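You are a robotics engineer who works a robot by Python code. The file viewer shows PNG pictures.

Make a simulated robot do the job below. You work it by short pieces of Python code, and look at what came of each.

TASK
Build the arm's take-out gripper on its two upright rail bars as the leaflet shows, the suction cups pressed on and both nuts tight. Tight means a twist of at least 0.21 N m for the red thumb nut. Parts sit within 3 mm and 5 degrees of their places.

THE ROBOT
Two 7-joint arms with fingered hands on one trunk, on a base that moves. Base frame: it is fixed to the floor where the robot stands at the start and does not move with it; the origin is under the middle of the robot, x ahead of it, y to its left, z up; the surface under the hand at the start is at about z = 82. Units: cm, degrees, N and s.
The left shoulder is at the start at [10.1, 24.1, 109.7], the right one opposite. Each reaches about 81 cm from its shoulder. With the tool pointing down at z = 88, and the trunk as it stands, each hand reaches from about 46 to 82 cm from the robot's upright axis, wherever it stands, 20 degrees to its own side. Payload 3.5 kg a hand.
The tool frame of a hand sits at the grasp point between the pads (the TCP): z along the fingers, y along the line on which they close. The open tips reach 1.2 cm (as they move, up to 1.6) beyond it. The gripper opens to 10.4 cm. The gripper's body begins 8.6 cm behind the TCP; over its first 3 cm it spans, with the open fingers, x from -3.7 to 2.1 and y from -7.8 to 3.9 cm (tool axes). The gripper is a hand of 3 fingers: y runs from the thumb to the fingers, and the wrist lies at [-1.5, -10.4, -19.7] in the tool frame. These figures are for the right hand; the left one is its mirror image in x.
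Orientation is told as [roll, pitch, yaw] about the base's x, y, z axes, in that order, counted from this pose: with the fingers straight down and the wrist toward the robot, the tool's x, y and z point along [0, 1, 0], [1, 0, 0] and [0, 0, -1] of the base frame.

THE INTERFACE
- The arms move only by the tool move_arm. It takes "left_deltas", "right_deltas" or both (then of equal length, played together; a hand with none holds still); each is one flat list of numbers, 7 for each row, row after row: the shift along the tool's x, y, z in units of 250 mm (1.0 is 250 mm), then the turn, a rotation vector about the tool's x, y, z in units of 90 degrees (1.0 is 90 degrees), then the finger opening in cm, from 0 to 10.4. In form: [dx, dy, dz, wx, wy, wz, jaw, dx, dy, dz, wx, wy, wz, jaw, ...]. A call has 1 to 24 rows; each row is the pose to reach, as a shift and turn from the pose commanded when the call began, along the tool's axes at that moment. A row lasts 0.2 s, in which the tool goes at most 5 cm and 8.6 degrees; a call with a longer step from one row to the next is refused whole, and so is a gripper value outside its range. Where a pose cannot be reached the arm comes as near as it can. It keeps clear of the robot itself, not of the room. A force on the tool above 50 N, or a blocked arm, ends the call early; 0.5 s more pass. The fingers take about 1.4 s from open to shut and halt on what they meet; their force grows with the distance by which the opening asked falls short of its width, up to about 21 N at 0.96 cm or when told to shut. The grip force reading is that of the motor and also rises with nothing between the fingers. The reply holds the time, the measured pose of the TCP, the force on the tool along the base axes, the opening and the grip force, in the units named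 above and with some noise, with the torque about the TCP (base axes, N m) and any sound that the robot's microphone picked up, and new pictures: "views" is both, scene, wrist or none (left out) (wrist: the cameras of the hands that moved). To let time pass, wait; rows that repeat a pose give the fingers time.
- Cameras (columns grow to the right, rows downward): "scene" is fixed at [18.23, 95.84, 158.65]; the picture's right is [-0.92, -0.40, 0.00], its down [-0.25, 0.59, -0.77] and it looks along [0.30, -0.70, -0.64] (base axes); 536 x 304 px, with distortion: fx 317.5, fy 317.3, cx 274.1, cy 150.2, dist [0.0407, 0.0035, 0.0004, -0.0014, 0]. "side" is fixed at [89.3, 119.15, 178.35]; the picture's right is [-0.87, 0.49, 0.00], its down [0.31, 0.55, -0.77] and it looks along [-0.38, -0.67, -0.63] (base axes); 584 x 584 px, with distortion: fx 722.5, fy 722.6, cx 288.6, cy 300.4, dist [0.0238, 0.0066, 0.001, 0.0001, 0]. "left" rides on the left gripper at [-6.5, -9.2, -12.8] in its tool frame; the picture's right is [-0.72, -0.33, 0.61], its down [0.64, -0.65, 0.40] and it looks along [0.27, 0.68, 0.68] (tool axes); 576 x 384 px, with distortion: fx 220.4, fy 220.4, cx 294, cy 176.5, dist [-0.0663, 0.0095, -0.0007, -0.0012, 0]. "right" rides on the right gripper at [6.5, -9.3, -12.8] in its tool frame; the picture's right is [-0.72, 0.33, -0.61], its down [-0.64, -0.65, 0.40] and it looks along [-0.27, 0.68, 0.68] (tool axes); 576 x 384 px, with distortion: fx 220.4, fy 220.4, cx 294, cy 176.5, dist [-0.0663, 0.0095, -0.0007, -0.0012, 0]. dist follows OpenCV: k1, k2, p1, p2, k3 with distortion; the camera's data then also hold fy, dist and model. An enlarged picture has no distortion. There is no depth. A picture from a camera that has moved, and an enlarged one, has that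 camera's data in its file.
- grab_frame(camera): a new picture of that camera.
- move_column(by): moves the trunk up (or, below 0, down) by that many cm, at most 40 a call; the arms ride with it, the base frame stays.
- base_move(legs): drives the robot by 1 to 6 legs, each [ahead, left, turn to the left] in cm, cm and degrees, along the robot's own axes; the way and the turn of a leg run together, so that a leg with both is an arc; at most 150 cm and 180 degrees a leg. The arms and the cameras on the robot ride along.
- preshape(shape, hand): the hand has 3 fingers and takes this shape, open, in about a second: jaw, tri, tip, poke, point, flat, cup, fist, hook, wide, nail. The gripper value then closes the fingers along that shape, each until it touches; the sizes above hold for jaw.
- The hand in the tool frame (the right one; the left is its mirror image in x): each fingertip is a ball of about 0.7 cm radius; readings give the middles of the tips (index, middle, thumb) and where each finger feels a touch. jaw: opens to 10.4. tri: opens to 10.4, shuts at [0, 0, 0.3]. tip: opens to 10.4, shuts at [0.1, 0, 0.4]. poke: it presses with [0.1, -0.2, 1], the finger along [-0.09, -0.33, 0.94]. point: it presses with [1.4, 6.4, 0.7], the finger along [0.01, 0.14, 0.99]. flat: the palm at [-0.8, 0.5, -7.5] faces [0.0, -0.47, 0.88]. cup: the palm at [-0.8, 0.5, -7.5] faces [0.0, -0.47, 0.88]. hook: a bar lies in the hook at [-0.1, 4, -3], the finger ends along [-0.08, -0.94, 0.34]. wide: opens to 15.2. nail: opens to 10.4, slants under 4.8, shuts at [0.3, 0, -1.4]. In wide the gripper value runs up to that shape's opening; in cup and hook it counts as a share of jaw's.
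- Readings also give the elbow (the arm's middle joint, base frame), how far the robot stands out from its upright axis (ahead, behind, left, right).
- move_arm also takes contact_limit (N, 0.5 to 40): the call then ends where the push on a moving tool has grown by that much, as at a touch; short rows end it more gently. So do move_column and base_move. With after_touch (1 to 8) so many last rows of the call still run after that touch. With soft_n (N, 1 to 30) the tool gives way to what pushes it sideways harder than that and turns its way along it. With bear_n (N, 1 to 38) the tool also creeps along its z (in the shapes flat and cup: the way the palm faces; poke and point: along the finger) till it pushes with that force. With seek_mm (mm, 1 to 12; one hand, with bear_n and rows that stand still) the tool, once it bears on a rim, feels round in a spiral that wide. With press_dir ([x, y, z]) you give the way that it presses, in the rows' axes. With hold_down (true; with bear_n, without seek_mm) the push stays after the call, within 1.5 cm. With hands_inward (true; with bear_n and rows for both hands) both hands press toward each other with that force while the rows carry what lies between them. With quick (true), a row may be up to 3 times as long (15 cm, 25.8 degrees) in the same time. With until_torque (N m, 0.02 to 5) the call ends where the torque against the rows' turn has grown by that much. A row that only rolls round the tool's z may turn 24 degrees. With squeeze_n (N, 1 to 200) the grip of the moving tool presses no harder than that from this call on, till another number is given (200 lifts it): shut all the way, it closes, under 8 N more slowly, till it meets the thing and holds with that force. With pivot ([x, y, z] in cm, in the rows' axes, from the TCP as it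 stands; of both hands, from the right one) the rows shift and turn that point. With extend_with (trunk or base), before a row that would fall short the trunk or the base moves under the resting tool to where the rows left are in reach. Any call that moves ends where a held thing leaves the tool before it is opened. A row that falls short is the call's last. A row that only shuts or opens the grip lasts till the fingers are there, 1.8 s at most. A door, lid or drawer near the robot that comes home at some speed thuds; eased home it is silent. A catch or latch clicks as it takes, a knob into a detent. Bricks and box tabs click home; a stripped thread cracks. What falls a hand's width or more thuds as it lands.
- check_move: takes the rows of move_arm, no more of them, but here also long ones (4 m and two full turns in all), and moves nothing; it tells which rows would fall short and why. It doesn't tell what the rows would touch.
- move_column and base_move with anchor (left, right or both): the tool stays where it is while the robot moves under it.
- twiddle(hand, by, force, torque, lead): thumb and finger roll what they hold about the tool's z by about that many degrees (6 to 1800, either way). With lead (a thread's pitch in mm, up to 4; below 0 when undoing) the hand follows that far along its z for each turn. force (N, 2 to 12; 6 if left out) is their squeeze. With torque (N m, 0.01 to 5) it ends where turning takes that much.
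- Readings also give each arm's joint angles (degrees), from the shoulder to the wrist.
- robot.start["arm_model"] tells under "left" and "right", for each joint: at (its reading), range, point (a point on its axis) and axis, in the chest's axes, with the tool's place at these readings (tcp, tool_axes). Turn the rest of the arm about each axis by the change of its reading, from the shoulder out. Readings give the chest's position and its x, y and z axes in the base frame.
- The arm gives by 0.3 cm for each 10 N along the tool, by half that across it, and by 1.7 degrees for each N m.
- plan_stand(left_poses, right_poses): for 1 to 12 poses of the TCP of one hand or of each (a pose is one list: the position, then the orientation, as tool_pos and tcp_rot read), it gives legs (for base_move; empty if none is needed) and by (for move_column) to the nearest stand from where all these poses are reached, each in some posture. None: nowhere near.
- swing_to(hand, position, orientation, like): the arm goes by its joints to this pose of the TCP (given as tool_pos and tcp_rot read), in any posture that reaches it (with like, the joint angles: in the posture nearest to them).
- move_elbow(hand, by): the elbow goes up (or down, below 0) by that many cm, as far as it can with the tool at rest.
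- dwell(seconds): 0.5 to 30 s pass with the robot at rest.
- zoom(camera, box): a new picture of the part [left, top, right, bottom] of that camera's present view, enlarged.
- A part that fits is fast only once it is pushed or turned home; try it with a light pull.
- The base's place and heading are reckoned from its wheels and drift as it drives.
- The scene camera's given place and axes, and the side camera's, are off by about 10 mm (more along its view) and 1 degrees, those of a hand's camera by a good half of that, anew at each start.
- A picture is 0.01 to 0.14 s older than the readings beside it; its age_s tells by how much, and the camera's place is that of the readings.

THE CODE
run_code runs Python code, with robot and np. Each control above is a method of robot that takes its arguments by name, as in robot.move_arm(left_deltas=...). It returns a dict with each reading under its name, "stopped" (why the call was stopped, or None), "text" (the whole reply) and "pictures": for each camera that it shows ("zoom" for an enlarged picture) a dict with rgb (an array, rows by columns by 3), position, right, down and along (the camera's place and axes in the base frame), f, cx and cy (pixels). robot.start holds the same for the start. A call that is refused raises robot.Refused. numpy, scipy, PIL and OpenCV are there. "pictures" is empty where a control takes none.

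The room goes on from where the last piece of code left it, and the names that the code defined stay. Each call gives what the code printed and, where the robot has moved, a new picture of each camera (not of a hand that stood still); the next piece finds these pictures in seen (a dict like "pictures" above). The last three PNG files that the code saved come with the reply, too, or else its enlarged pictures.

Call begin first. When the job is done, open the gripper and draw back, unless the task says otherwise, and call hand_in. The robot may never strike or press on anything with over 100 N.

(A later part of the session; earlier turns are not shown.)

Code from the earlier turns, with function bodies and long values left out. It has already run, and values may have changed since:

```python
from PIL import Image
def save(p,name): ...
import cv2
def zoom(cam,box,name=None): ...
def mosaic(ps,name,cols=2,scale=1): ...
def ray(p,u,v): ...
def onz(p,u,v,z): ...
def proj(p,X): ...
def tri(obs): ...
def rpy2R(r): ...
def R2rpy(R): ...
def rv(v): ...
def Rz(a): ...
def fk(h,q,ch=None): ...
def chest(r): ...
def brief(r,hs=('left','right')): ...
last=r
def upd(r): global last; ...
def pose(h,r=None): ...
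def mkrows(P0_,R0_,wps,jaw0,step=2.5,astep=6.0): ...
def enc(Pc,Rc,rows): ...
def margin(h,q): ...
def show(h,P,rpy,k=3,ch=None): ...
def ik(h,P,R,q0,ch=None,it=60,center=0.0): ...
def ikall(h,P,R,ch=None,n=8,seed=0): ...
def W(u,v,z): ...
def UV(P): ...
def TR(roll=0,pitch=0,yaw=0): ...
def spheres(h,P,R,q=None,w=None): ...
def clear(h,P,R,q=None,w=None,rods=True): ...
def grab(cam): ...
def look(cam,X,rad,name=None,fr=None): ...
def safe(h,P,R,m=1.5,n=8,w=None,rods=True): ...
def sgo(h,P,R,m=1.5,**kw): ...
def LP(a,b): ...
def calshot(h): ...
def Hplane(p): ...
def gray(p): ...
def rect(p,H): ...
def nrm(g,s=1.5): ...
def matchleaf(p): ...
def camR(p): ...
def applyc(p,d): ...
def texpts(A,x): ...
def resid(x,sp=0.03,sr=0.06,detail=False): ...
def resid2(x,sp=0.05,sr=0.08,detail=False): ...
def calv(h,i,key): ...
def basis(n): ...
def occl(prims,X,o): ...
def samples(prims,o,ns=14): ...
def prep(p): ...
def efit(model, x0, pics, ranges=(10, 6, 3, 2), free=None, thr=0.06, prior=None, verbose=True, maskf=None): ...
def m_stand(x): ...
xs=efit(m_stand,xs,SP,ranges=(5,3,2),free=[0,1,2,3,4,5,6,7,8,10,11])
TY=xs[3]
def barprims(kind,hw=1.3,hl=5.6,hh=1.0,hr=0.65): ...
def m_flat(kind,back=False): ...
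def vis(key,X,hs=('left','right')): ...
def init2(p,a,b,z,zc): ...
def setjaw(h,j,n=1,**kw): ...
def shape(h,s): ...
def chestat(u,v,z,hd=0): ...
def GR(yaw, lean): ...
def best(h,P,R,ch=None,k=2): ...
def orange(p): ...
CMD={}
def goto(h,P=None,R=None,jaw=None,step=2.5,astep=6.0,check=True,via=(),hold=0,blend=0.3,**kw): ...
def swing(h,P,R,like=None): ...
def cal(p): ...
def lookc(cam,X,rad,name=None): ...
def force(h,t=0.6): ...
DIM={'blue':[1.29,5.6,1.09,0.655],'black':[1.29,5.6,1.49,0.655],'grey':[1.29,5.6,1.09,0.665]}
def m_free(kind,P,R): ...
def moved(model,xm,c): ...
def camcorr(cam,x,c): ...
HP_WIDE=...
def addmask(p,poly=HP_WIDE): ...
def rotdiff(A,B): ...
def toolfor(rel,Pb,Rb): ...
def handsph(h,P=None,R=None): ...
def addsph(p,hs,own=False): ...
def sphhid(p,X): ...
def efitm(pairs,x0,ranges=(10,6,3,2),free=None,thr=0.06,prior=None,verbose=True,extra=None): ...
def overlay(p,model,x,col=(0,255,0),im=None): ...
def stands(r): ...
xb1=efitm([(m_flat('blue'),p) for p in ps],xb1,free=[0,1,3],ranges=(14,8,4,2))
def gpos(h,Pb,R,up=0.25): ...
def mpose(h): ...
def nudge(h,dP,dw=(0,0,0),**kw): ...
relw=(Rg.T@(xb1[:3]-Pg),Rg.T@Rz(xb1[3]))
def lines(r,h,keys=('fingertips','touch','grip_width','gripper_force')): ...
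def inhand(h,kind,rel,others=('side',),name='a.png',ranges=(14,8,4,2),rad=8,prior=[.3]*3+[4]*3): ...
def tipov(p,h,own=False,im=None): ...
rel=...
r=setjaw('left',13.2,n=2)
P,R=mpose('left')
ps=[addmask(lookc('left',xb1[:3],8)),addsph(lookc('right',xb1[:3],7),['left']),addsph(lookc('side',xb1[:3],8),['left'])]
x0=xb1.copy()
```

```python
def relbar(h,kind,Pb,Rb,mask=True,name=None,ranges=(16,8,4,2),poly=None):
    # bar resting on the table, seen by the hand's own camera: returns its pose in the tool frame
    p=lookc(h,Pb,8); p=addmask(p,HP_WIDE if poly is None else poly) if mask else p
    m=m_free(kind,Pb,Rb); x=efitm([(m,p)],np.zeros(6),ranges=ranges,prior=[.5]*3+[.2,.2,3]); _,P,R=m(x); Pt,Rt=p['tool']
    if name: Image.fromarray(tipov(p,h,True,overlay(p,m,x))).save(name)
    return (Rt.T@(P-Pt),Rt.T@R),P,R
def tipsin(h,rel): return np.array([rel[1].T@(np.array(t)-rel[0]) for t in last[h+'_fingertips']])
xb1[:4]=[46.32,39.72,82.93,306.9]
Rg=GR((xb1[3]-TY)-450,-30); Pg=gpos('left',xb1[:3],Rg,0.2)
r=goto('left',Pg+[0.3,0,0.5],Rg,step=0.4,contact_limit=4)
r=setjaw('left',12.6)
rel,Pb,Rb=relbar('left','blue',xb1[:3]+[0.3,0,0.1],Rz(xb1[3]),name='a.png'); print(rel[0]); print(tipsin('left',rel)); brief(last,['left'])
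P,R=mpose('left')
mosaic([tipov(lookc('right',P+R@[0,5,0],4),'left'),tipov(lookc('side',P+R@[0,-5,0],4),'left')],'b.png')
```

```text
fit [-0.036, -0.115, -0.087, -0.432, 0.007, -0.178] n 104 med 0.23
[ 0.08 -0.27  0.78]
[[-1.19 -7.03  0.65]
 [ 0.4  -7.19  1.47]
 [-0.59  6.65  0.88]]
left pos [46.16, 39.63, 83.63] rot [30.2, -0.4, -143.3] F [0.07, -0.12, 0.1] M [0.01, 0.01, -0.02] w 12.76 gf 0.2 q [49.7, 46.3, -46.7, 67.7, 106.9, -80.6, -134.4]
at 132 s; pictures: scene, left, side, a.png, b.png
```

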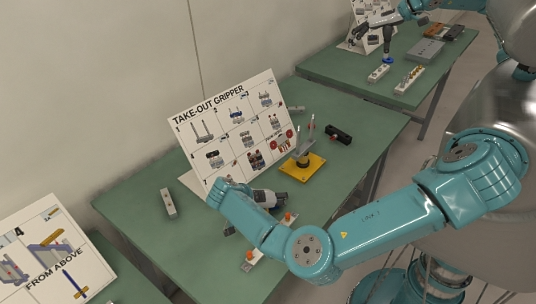

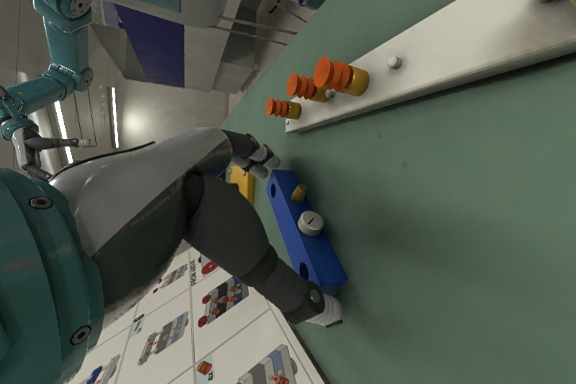

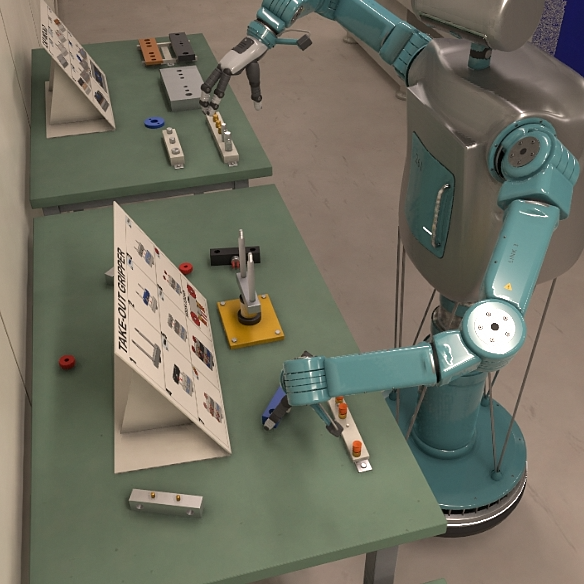

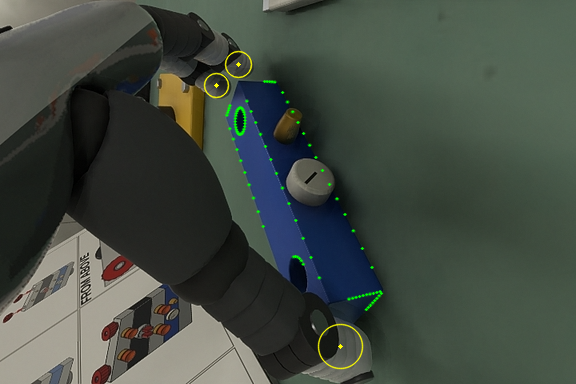

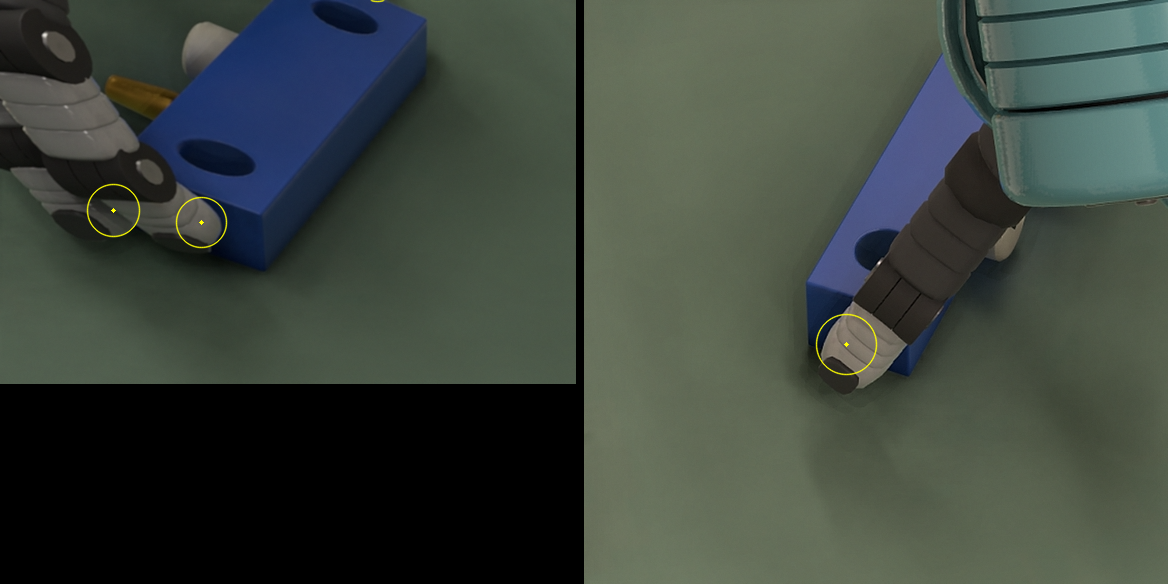

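```python
r=nudge('left',Rb@[0.38,0.15,-0.62],step=0.2,contact_limit=4)
rel,Pb,Rb=relbar('left','blue',Pb,Rb); t=tipsin('left',rel); print(rel[0]); print(t)
d=np.array([-0.85-t[0,0],0,0.08-t[0,2]]); print(d)
if np.linalg.norm(d)>0.12:
    r=nudge('left',Rb@d,step=0.2,contact_limit=4); rel,Pb,Rb=relbar('left','blue',Pb,Rb); print(tipsin('left',rel))
r=setjaw('left',9.5,n=4,squeeze_n=5); lines(r,'left'); brief(r,['left'])
rel,Pb,Rb=relbar('left','blue',Pb,Rb,name='a.png'); print(rel[0]); print(tipsin('left',rel))
P,R=mpose('left')
mosaic([tipov(lookc('right',P+R@[0,5,0],4),'left'),tipov(lookc('side',P+R@[0,-5,0],4),'left')],'b.png')
```

```text
fit [0.12, 0.055, 0.07, -0.105, 0.015, -0.175] n 75 med 0.2
[ 0.03 -0.16 -0.12]
[[-0.71 -7.03 -0.04]
 [ 0.93 -7.17  0.6 ]
 [-0.18  6.96  0.2 ]]
[-0.14  0.    0.12]
fit [-0.139, 0.002, -0.087, -0.035, 0.002, -0.209] n 80 med 0.21
[[-0.83 -6.99  0.1 ]
 [ 0.81 -7.12  0.74]
 [-0.34  7.    0.37]]
left_grip_width: 11.25 ; left_gripper_force: 4.9 ; left_fingertips: [[-0.58, 6.24, 0.14], [1.14, 6.08, 0.25], [-0.01, -6.2, -0.16]] ; left_touch: [[-0.53, 5.61, -0.1], [1.08, 5.5, 0.19], [0.0, -5.55, -0.75]]
left pos [46.5, 39.67, 83.05] rot [30.2, -0.5, -143.2] F [-0.26, 0.06, 0.67] M [0.0, 0.05, -0.01] w 11.25 gf 4.9 q [50.1, 45.1, -46.8, 65.6, 106.5, -80.8, -135.5]
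fit [0.266, -0.226, -0.018, -0.015, 0.002, 3.553] n 90 med 0.18
[ 0.35 -0.2   0.33]
[[-1.27 -6.38 -0.29]
 [ 0.28 -6.3   0.47]
 [-0.22  6.02  0.25]]
at 136 s; pictures: scene, left, side, a.png, b.png
```

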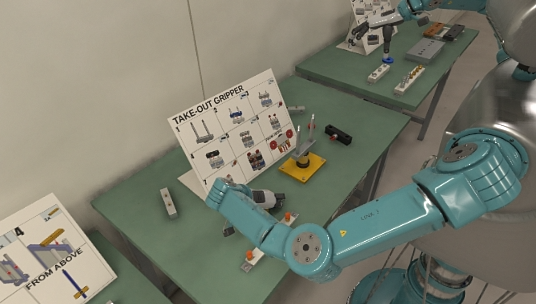

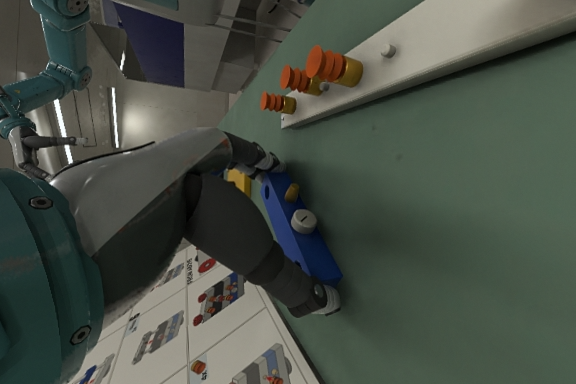

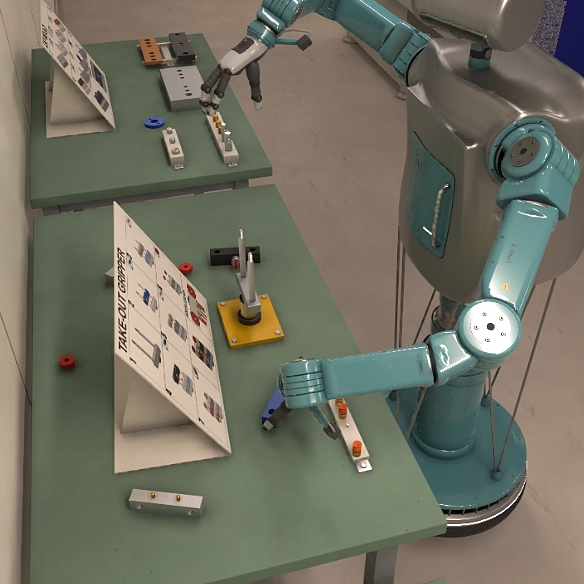

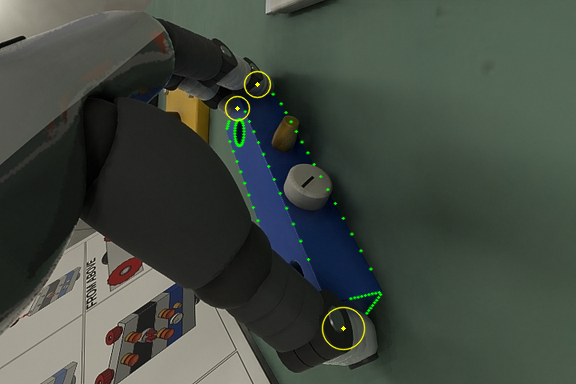

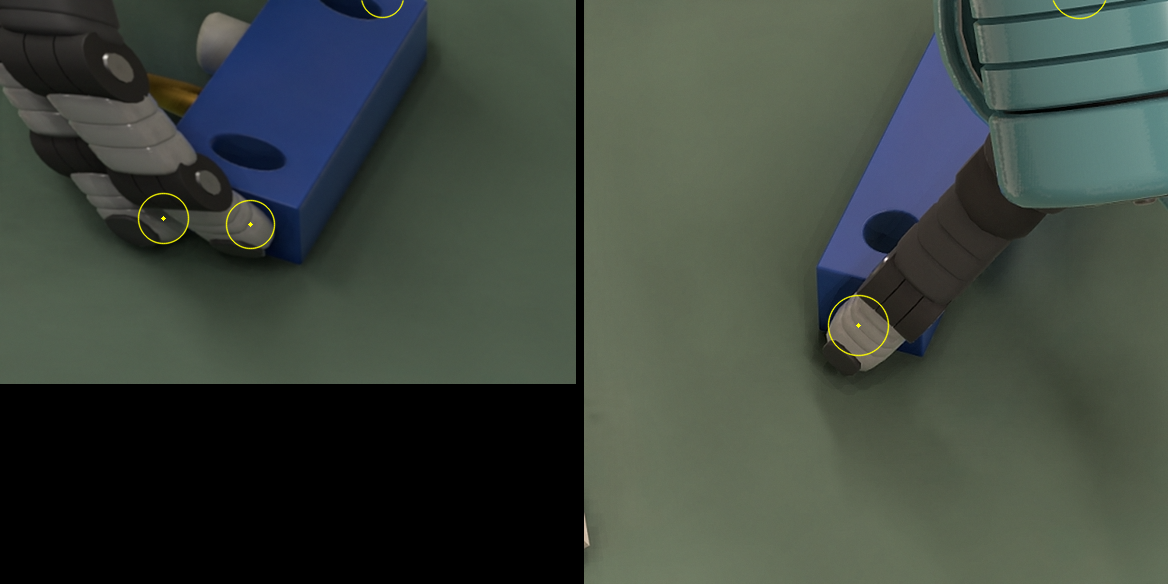

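```python
r=setjaw('left',11.9)
rel,Pb,Rb=relbar('left','blue',Pb,Rb); t=tipsin('left',rel); print(t)
def yawerr(h,rel):
    y=rel[1].T@[0,1,0]; y=y*np.sign(y[1]); return np.degrees(np.arctan2(y[0],y[1]))
ye=yawerr('left',rel); mid=((t[0]+t[1])/2+t[2])/2; print(ye,mid)
r=nudge('left',Rb@[0.1-mid[0],-0.15-mid[1],0.2-mid[2]],[0,0,ye],step=0.2,contact_limit=4)
rel,Pb,Rb=relbar('left','blue',Pb,Rb); t=tipsin('left',rel); print(t,yawerr('left',rel))
r=setjaw('left',9.5,n=3,squeeze_n=5); lines(r,'left'); brief(r,['left'])
rel,Pb,Rb=relbar('left','blue',Pb,Rb,name='a.png'); print(rel[0]); print(tipsin('left',rel))
P,R=mpose('left')
mosaic([tipov(lookc('right',P+R@[0,5,0],4),'left'),tipov(lookc('side',P+R@[0,-5,0],4),'left')],'b.png')
```

```text
fit [-0.009, -0.004, -0.012, -0.021, -0.012, 0.152] n 89 med 0.21
[[-1.47 -6.68 -0.01]
 [ 0.1  -6.78  0.65]
 [-0.23  6.5   0.23]]
3.383454563648879 [-0.46 -0.11  0.28]
fit [0.126, -0.015, 0.007, -0.043, -0.008, -0.17] n 85 med 0.22
[[-0.49 -6.78 -0.07]
 [ 1.07 -6.78  0.59]
 [-0.05  6.46  0.25]] -0.04877649807752153
left_grip_width: 11.24 ; left_gripper_force: 4.1 ; left_fingertips: [[-0.62, 6.42, 0.09], [1.09, 6.38, 0.23], [0.0, -6.24, -0.01]] ; left_touch: [[-0.48, 5.76, -0.65], [1.13, 5.73, 0.15], [-0.07, -5.39, -1.46]]
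left pos [46.86, 39.07, 83.03] rot [30.2, -0.2, -140.0] F [-0.06, 0.23, 1.06] M [0.01, -0.04, -0.02] w 11.24 gf 4.1 q [49.1, 45.5, -46.3, 67.5, 106.1, -77.9, -132.2]
fit [0.084, -0.373, -0.001, -0.007, 0.012, 3.201] n 94 med 0.21
[ 0.18 -0.04  0.19]
[[-1.1  -6.41 -0.31]
 [ 0.46 -6.46  0.42]
 [ 0.09  6.2   0.09]]
at 139 s; pictures: scene, left, side, a.png, b.png
```

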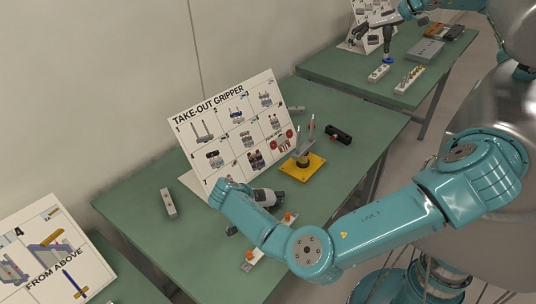

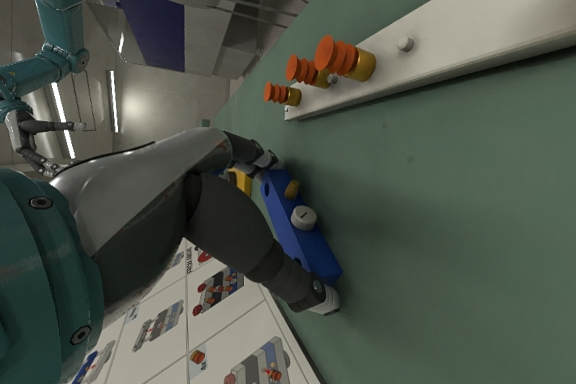

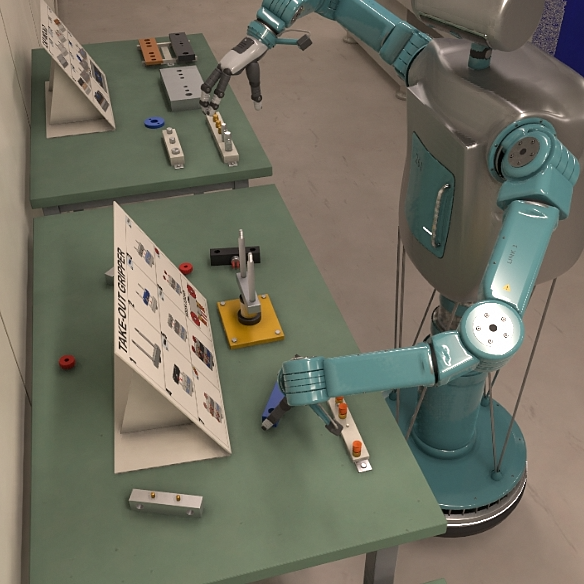

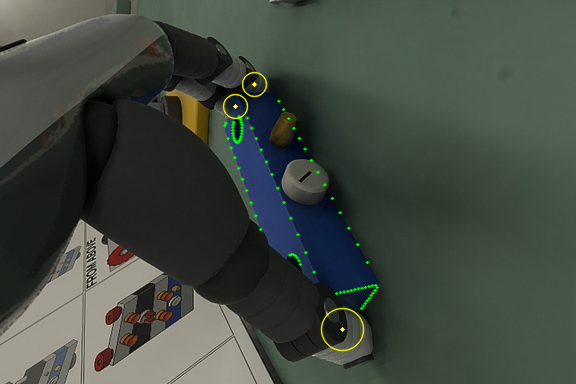

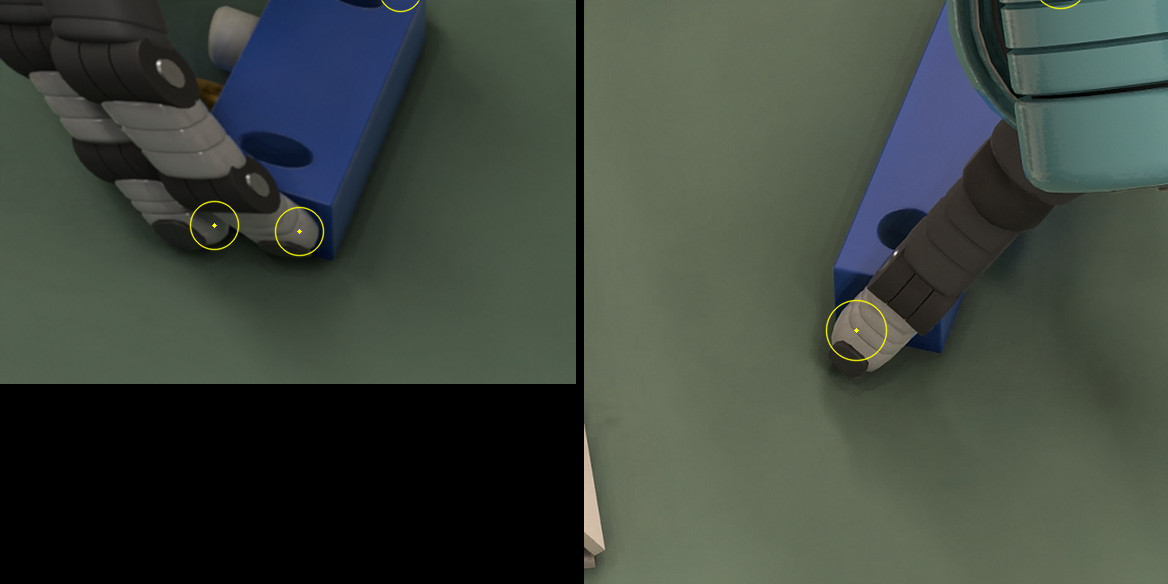

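```python
rel1=rel
r=setjaw('left',9.5,n=2,squeeze_n=9); lines(r,'left')
r=nudge('left',[0,0,2.5],step=0.6); print(force('left')); lines(last,'left')
rel=inhand('left','blue',rel1,()); print(rel[0],rotdiff(rel[1],rel1[1])); print(tipsin('left',rel))
r=nudge('left',[0,0,8],step=1.5); print(force('left',2)); lines(last,'left')
rel2=inhand('left','blue',rel,()); print(rel2[0],rotdiff(rel2[1],rel1[1])); print(tipsin('left',rel2))
P,R=mpose('left')
mosaic([tipov(lookc('right',P+R@[0,5,0],4),'left'),tipov(lookc('side',P+R@[0,-5,0],4),'left')],'b.png')
```

```text
left_grip_width: 11.15 ; left_gripper_force: 8.9 ; left_fingertips: [[-0.73, 6.38, 0.02], [1.09, 6.38, 0.23], [0.12, -6.14, -0.01]] ; left_touch: [[-0.53, 5.72, -0.49], [1.1, 5.66, 0.18], [0.05, -5.38, -1.34]]
[-0.03 -0.27 -1.79]
left_grip_width: 11.24 ; left_gripper_force: 8.8 ; left_fingertips: [[-0.54, 6.41, 0.02], [1.15, 6.18, 0.17], [-0.05, -6.01, 0.04]] ; left_touch: [[-0.59, 5.78, -0.39], [1.06, 5.67, 0.13], [-0.33, -5.4, -1.32]]
fit [-0.067, -0.01, -0.084, 1.441, 1.739, 0.762] n 98 med 0.22
[0.11 0.01 0.25] [ 0.04 -2.22 -0.88]
[[-1.1  -6.33 -0.2 ]
 [ 0.42 -6.21  0.57]
 [ 0.17  6.03  0.14]]
[-0.07 -0.07 -1.64]
left_grip_width: 11.07 ; left_gripper_force: 8.8 ; left_fingertips: [[-0.64, 6.35, 0.02], [1.14, 6.21, 0.2], [0.02, -5.93, 0.1]] ; left_touch: [[-0.48, 5.74, -0.37], [1.02, 5.62, 0.2], [0.02, -5.56, -0.95]]
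fit [0.058, 0.04, -0.062, -0.416, -0.84, 0.354] n 103 med 0.24
[ 0.08 -0.06  0.3 ] [ 0.53 -1.35 -1.  ]
[[-1.24 -6.33 -0.14]
 [ 0.38 -6.31  0.63]
 [ 0.28  5.87  0.15]]
at 145 s; pictures: scene, left, side, a.png, b.png
```

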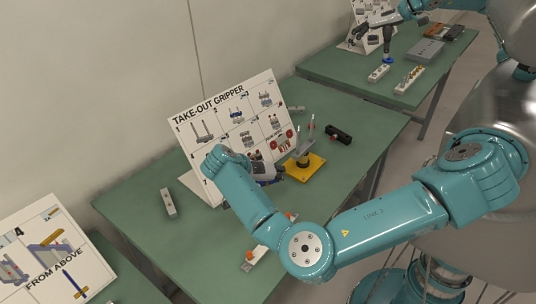

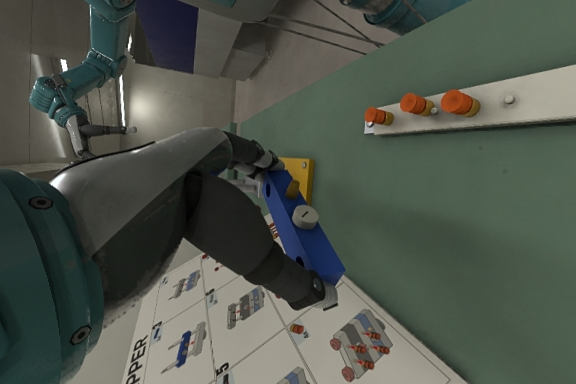

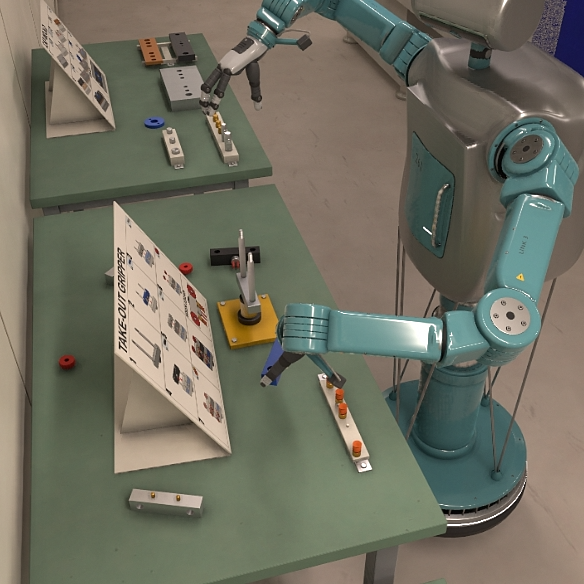

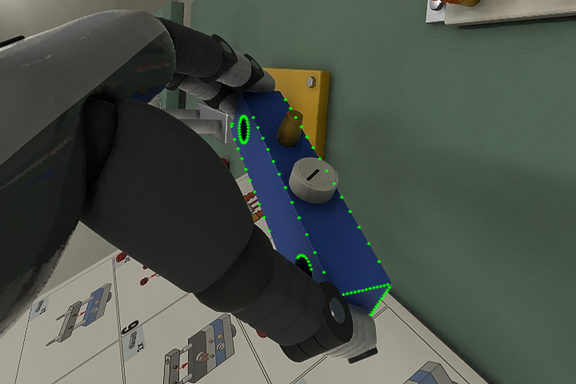

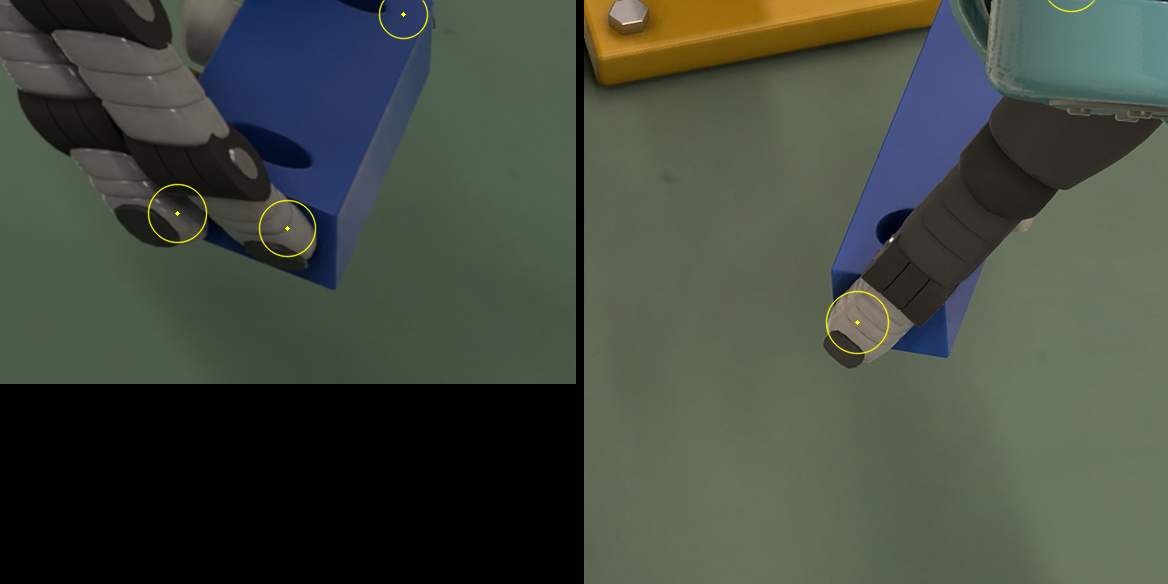

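```python
rel=rel2
ZTIP=xs[2]+xs[10]
STACK=[]   # (kind, z centre)
def m_stack():
    pr,P,R=m_stand(xs); pr=list(pr)
    for kind,zc in STACK:
        hw,hl,hh,hr=DIM[kind]; pr.append(('box',[0,0,zc-xs[2]],[hw,hl,hh]))
    return pr,P,R
def onstand(h,kind,Pb,Rb,cams,name='a.png',ranges=(12,7,4,2),rad=8.5,prior=[.3]*3+[3]*3,cz=None):
    ps=[]; Pb=np.array(Pb,float); cen=(Pb+W(0,0,96))/2 if cz is None else W(0,0,cz)
    for c in cams:
        p=lookc(c,cen,rad); ps.append(addmask(p) if c==h else addsph(p,[h]))
    prS,PS,RS=m_stack(); prB=barprims(kind,*DIM[kind]); pairs=[]
    for k,p in enumerate(ps):
        pairs.append((lambda x,k=k:(prS,PS+x[6+3*k:9+3*k],RS),p))
        pairs.append((lambda x,k=k:(prB,Pb+x[:3]+x[6+3*k:9+3*k],rv(x[3:6])@Rb),p))
    x=efitm(pairs,np.zeros(6+3*len(ps)),ranges=ranges,prior=list(prior)+sum([[.15 if c in('left','right') else .04]*3 for c in cams],[]))
    if name: mosaic([overlay(p,pairs[2*k+1][0],x,(255,255,0),overlay(p,pairs[2*k][0],x)) for k,p in enumerate(ps)],name)
    P=Pb+x[:3];R=rv(x[3:6])@Rb
    print('bar uvz',UV(P),'rot (about u,v,z)',Rz(TY).T@rotdiff(R,Rz(TY)))
    return P,R
Pt,Rt=toolfor(rel,W(0,0,ZTIP+1.09+1.5),Rz(TY))
Pv,Rv=toolfor(rel,W(-3,16,ZTIP+4),Rz(TY))
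print(best('left',Pt,Rt),clear('left',Pt,Rt))
r=goto('left',Pv,Rv,step=2,astep=5)
r=goto('left',Pt,Rt,via=[(Pt+[0,0,1.4],Rt)],step=2); brief(r,['left'])
P,R=mpose('left'); Pb,Rb=onstand('left','blue',P+R@rel[0],R@rel[1],['left','right','side'])
```

```text
m34 [79, 35, -65, 110, 72, -63, -34] ez114 | m33 [60, 23, -40, 110, 61, -82, -43] ez106 {'leaf': (16.8, 'tip'), 'wall': (41.2, 'tip'), 'rods': (1.6, 'th'), 'table': (27.9, 'cam')}
left pos [40.55, 16.64, 104.7] rot [30.7, -0.4, -109.4] F [-0.1, 0.8, -1.5] M [-0.03, 0.03, -0.02] w 11.15 gf 8.8 q [71.7, 31.9, -55.5, 110.0, 69.1, -69.0, -36.7]
fit [-0.295, 0.014, -0.042, 0.716, 2.444, 1.031, 0.287, 0.188, 0.138, 0.001, 0.181, 0.013, -0.009, -0.001, 0.012] n 803 med 0.21
bar uvz [ -0.25  -0.02 104.51] rot (about u,v,z) [-0.29  2.96  0.85]
at 150 s; pictures: scene, left, side, a.png
```

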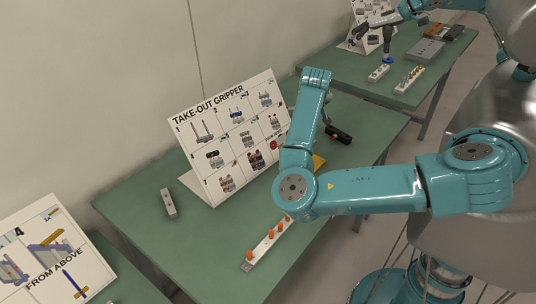

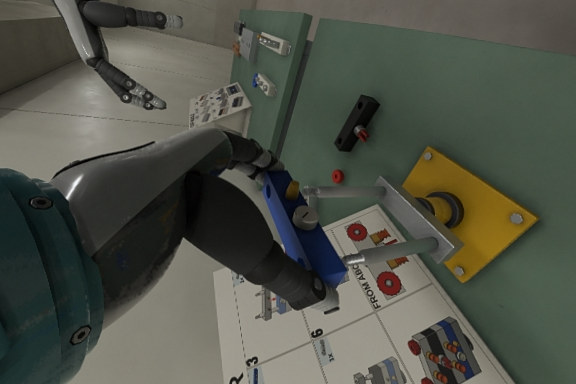

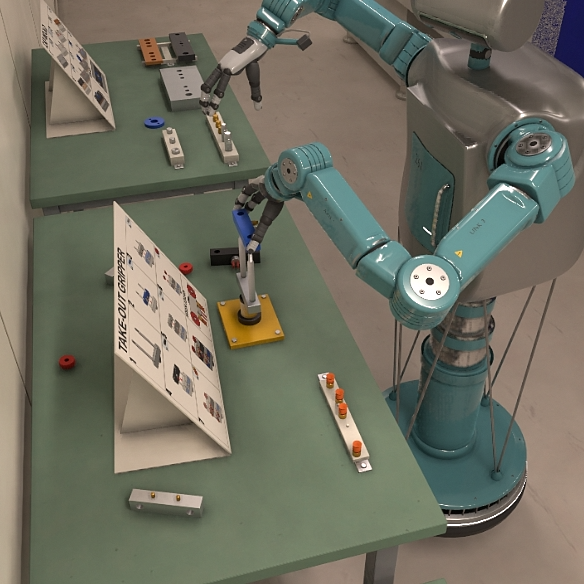

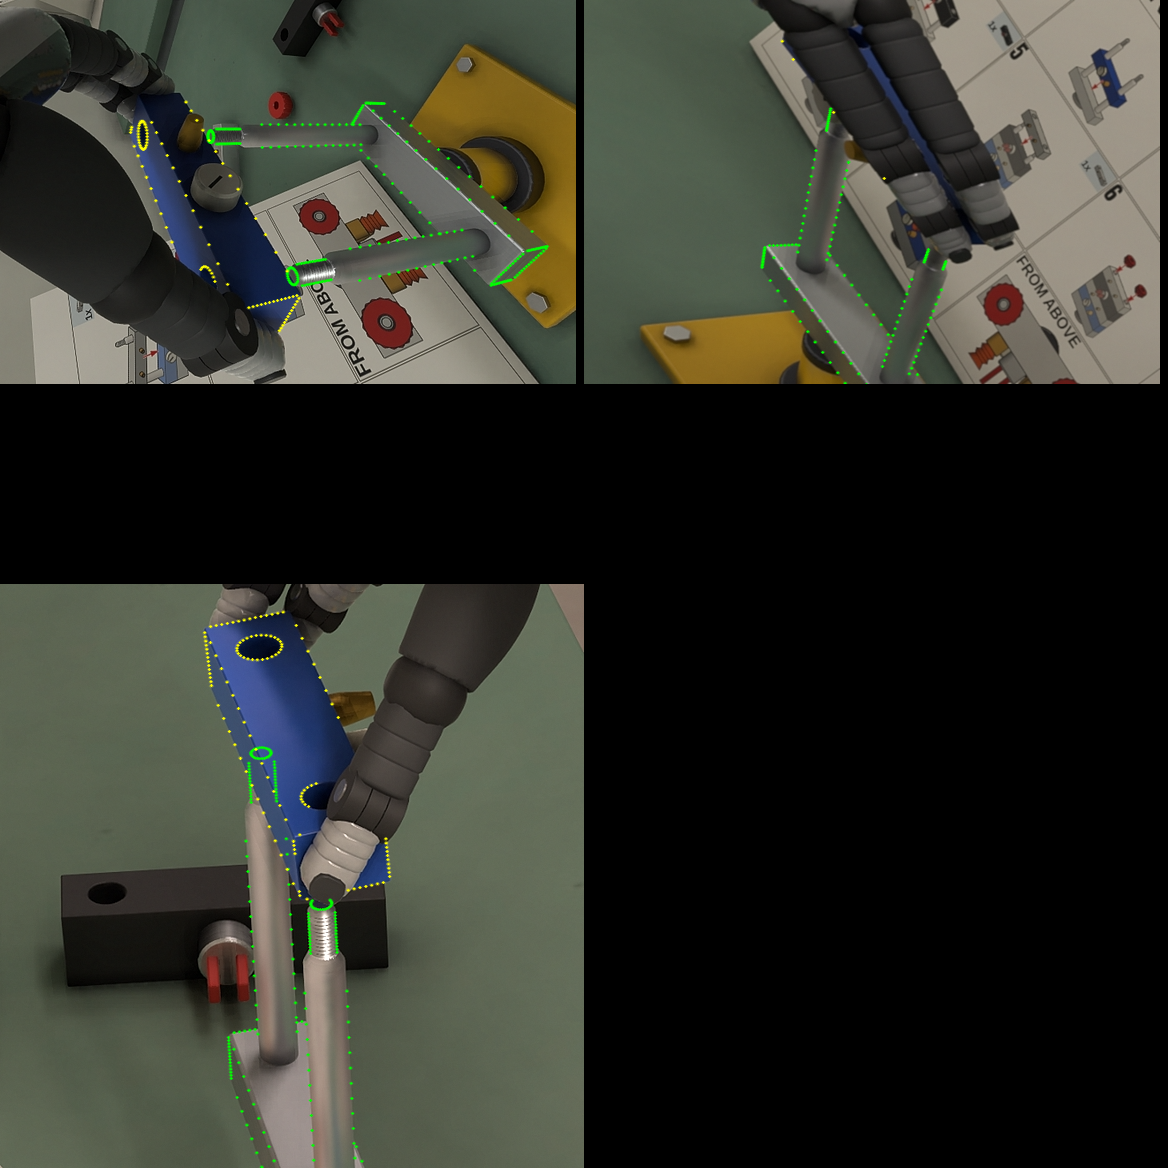

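```python
def movebar(h,Pb,Rb,Pn,Rn,**kw):
    Pc,Rc=CMD[h]; Q=Rn@Rb.T
    return goto(h,np.array(Pn)+Q@(Pc-Pb),Q@Rc,blend=0,**kw)
Pn=W(0,0,ZTIP+1.09+0.4)
r=movebar('left',Pb,Rb,Pn,Rz(TY),step=0.4,astep=1.5)
Pb,Rb=onstand('left','blue',Pn,Rz(TY),['left','side']); lines(last,'left'); F0=force('left'); print(F0)
```

```text
fit [0.047, 0.061, -0.015, -0.024, -0.346, 0.363, 0.327, 0.143, 0.033, -0.006, -0.007, 0.007] n 593 med 0.23
bar uvz [  0.03   0.07 103.46] rot (about u,v,z) [ 0.07 -0.34  0.36]
left_grip_width: 11.15 ; left_gripper_force: 8.8 ; left_fingertips: [[-0.63, 6.24, -0.06], [1.06, 6.08, 0.34], [0.01, -6.09, 0.13]] ; left_touch: [[-0.58, 5.7, -0.28], [1.14, 5.47, 0.12], [-0.06, -5.54, -1.26]]
[-0.11  0.32 -1.83]
at 151 s; pictures: scene, left, side, a.png
```

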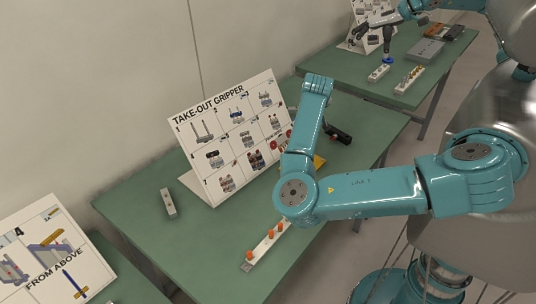

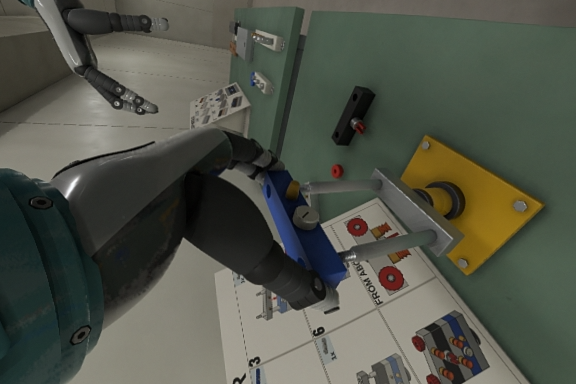

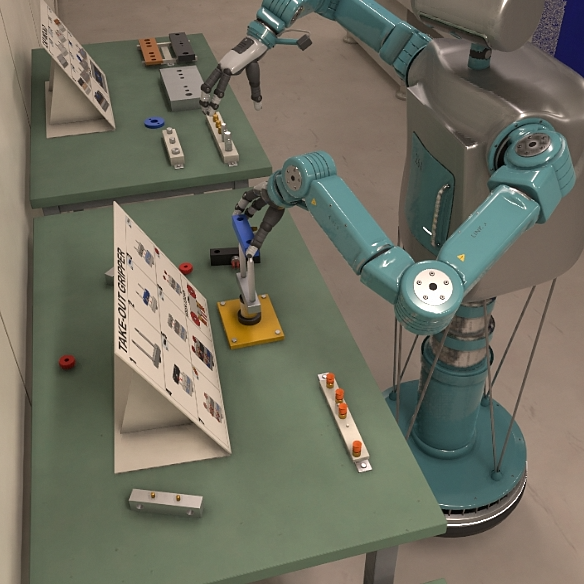

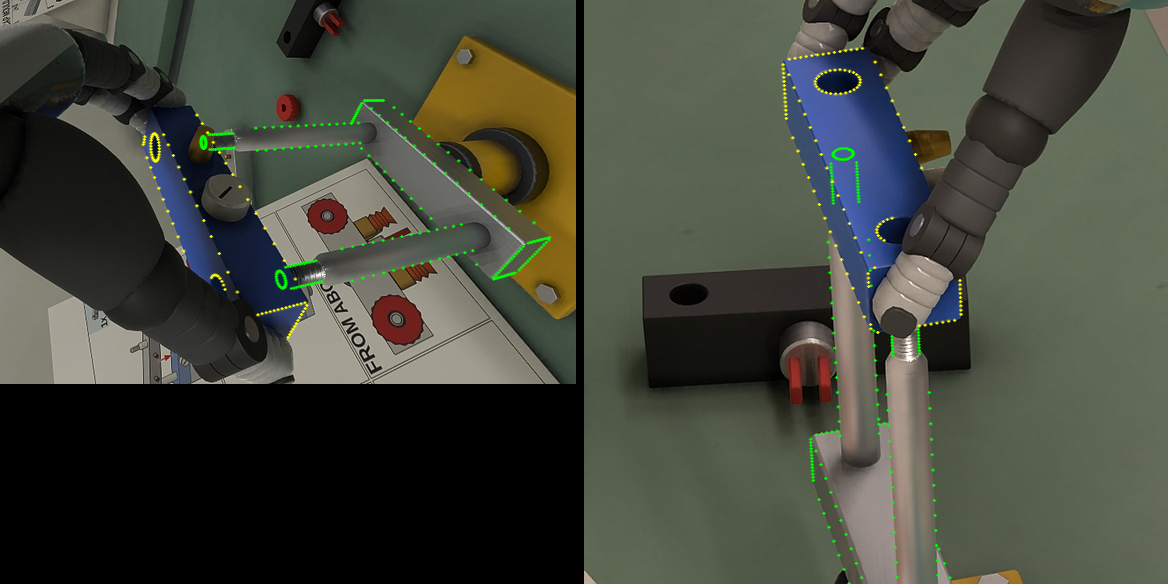

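```python
def lower(h,dz,step=0.25,lim=3.5):
    r=nudge(h,[0,0,-dz],step=step,contact_limit=lim); F=force(h); print('z',last[h+'_tool_pos'][2],'F uvz',F@Rz(TY),'M',np.array(last[h+'_moment'])@Rz(TY)); return r
r=nudge('left',Rz(TY)@[-0.03,-0.06,0])
z0=last['left_tool_pos'][2]
for dz in (1.6,1.2,1.6):
    r=lower('left',dz)
    if r['stopped']: break
Pb,Rb=onstand('left','blue',W(0,0,Pb[2]+last['left_tool_pos'][2]-z0),Rz(TY),['left','side']); lines(last,'left')
```

```text
z 102.09 F uvz [ 0.06  0.67 -1.96] M [ 0.   -0.01  0.  ]
z 100.93 F uvz [-0.1   0.13 -1.18] M [-0.06  0.04 -0.01]
z 99.3 F uvz [-0.61  0.66 -1.41] M [-0.01  0.01 -0.04]
fit [-0.003, -0.012, -0.084, 0.752, -0.808, 0.436, 0.251, 0.174, 0.03, -0.0, -0.007, 0.006] n 656 med 0.24
bar uvz [ 0.   -0.01 99.03] rot (about u,v,z) [ 0.93 -0.59  0.44]
left_grip_width: 10.94 ; left_gripper_force: 9.5 ; left_fingertips: [[-0.72, 6.19, 0.04], [1.17, 6.1, 0.31], [0.02, -6.04, 0.07]] ; left_touch: [[-0.64, 5.72, -0.2], [1.04, 5.67, 0.31], [-0.07, -5.58, -1.13]]
at 159 s; pictures: scene, left, side, a.png
```

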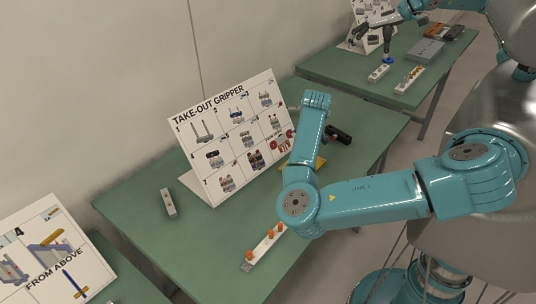

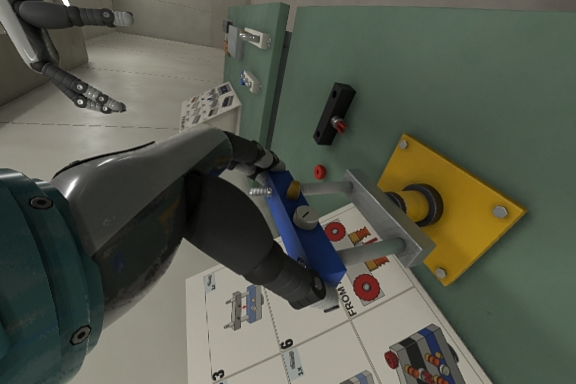

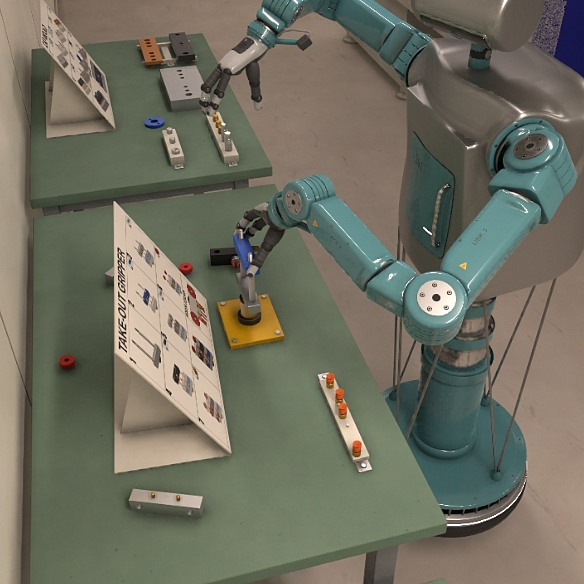

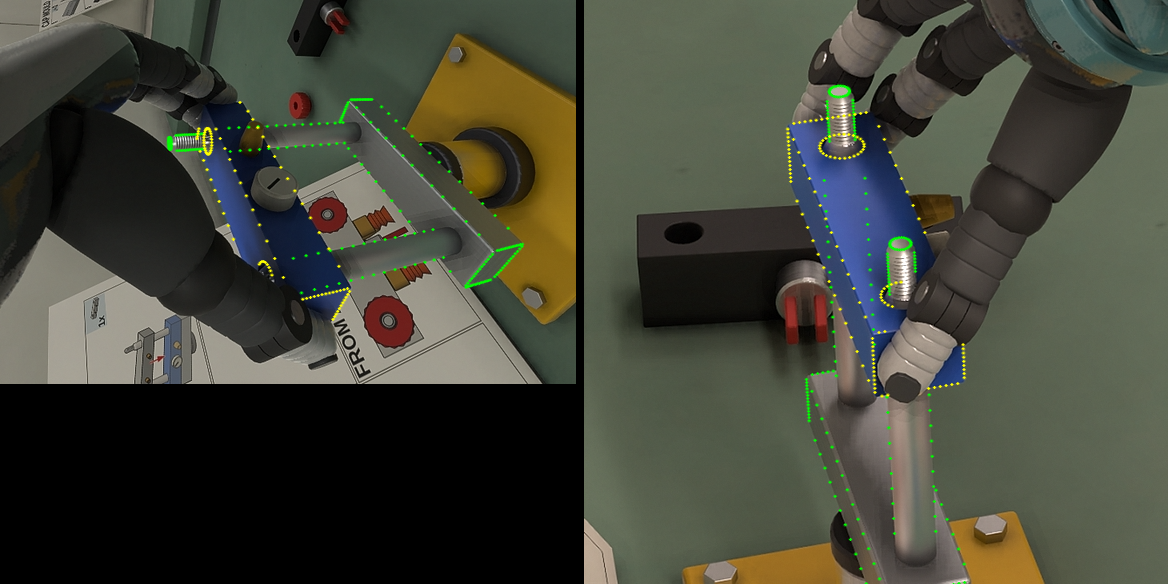

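```python
z1=last['left_tool_pos'][2]
for dz,stp in ((3,0.4),(3,0.4),(0.8,0.2),(0.8,0.12)):
    r=lower('left',dz,stp)
    if r['stopped']: break
Pb,Rb=onstand('left','blue',W(0,0,Pb[2]+last['left_tool_pos'][2]-z1),Rz(TY),['left','side']); lines(last,'left')
```

```text
z 96.3 F uvz [-1.69  2.22 -0.31] M [-0.06 -0.02 -0.09]
z 93.15 F uvz [-1.28  0.49 -1.16] M [-0.02  0.01 -0.05]
z 92.48 F uvz [ 0.7   1.48 -1.84] M [-0.06  0.   -0.04]
STOPPED: stopped in row 5 (left hand): the force on the tool changed by as much as was asked; the commanded pose now lies on the row's line, as far along as the tool got
z 92.24 F uvz [-0.31  1.63 -1.67] M [-0.04 -0.01 -0.09]
fit [-0.009, -0.026, 0.034, 0.331, 0.036, 0.251, 0.287, 0.081, 0.032, -0.0, 0.011, -0.004] n 625 med 0.26
bar uvz [-0.   -0.03 92.01] rot (about u,v,z) [0.31 0.12 0.25]
left_grip_width: 11.21 ; left_gripper_force: 9.3 ; left_fingertips: [[-0.69, 6.27, 0.0], [1.25, 6.07, 0.33], [0.07, -5.99, 0.07]] ; left_touch: [[-0.57, 5.79, -0.11], [1.14, 5.6, 0.2], [0.03, -5.52, -0.98]]
at 169 s; pictures: scene, left, side, a.png
```

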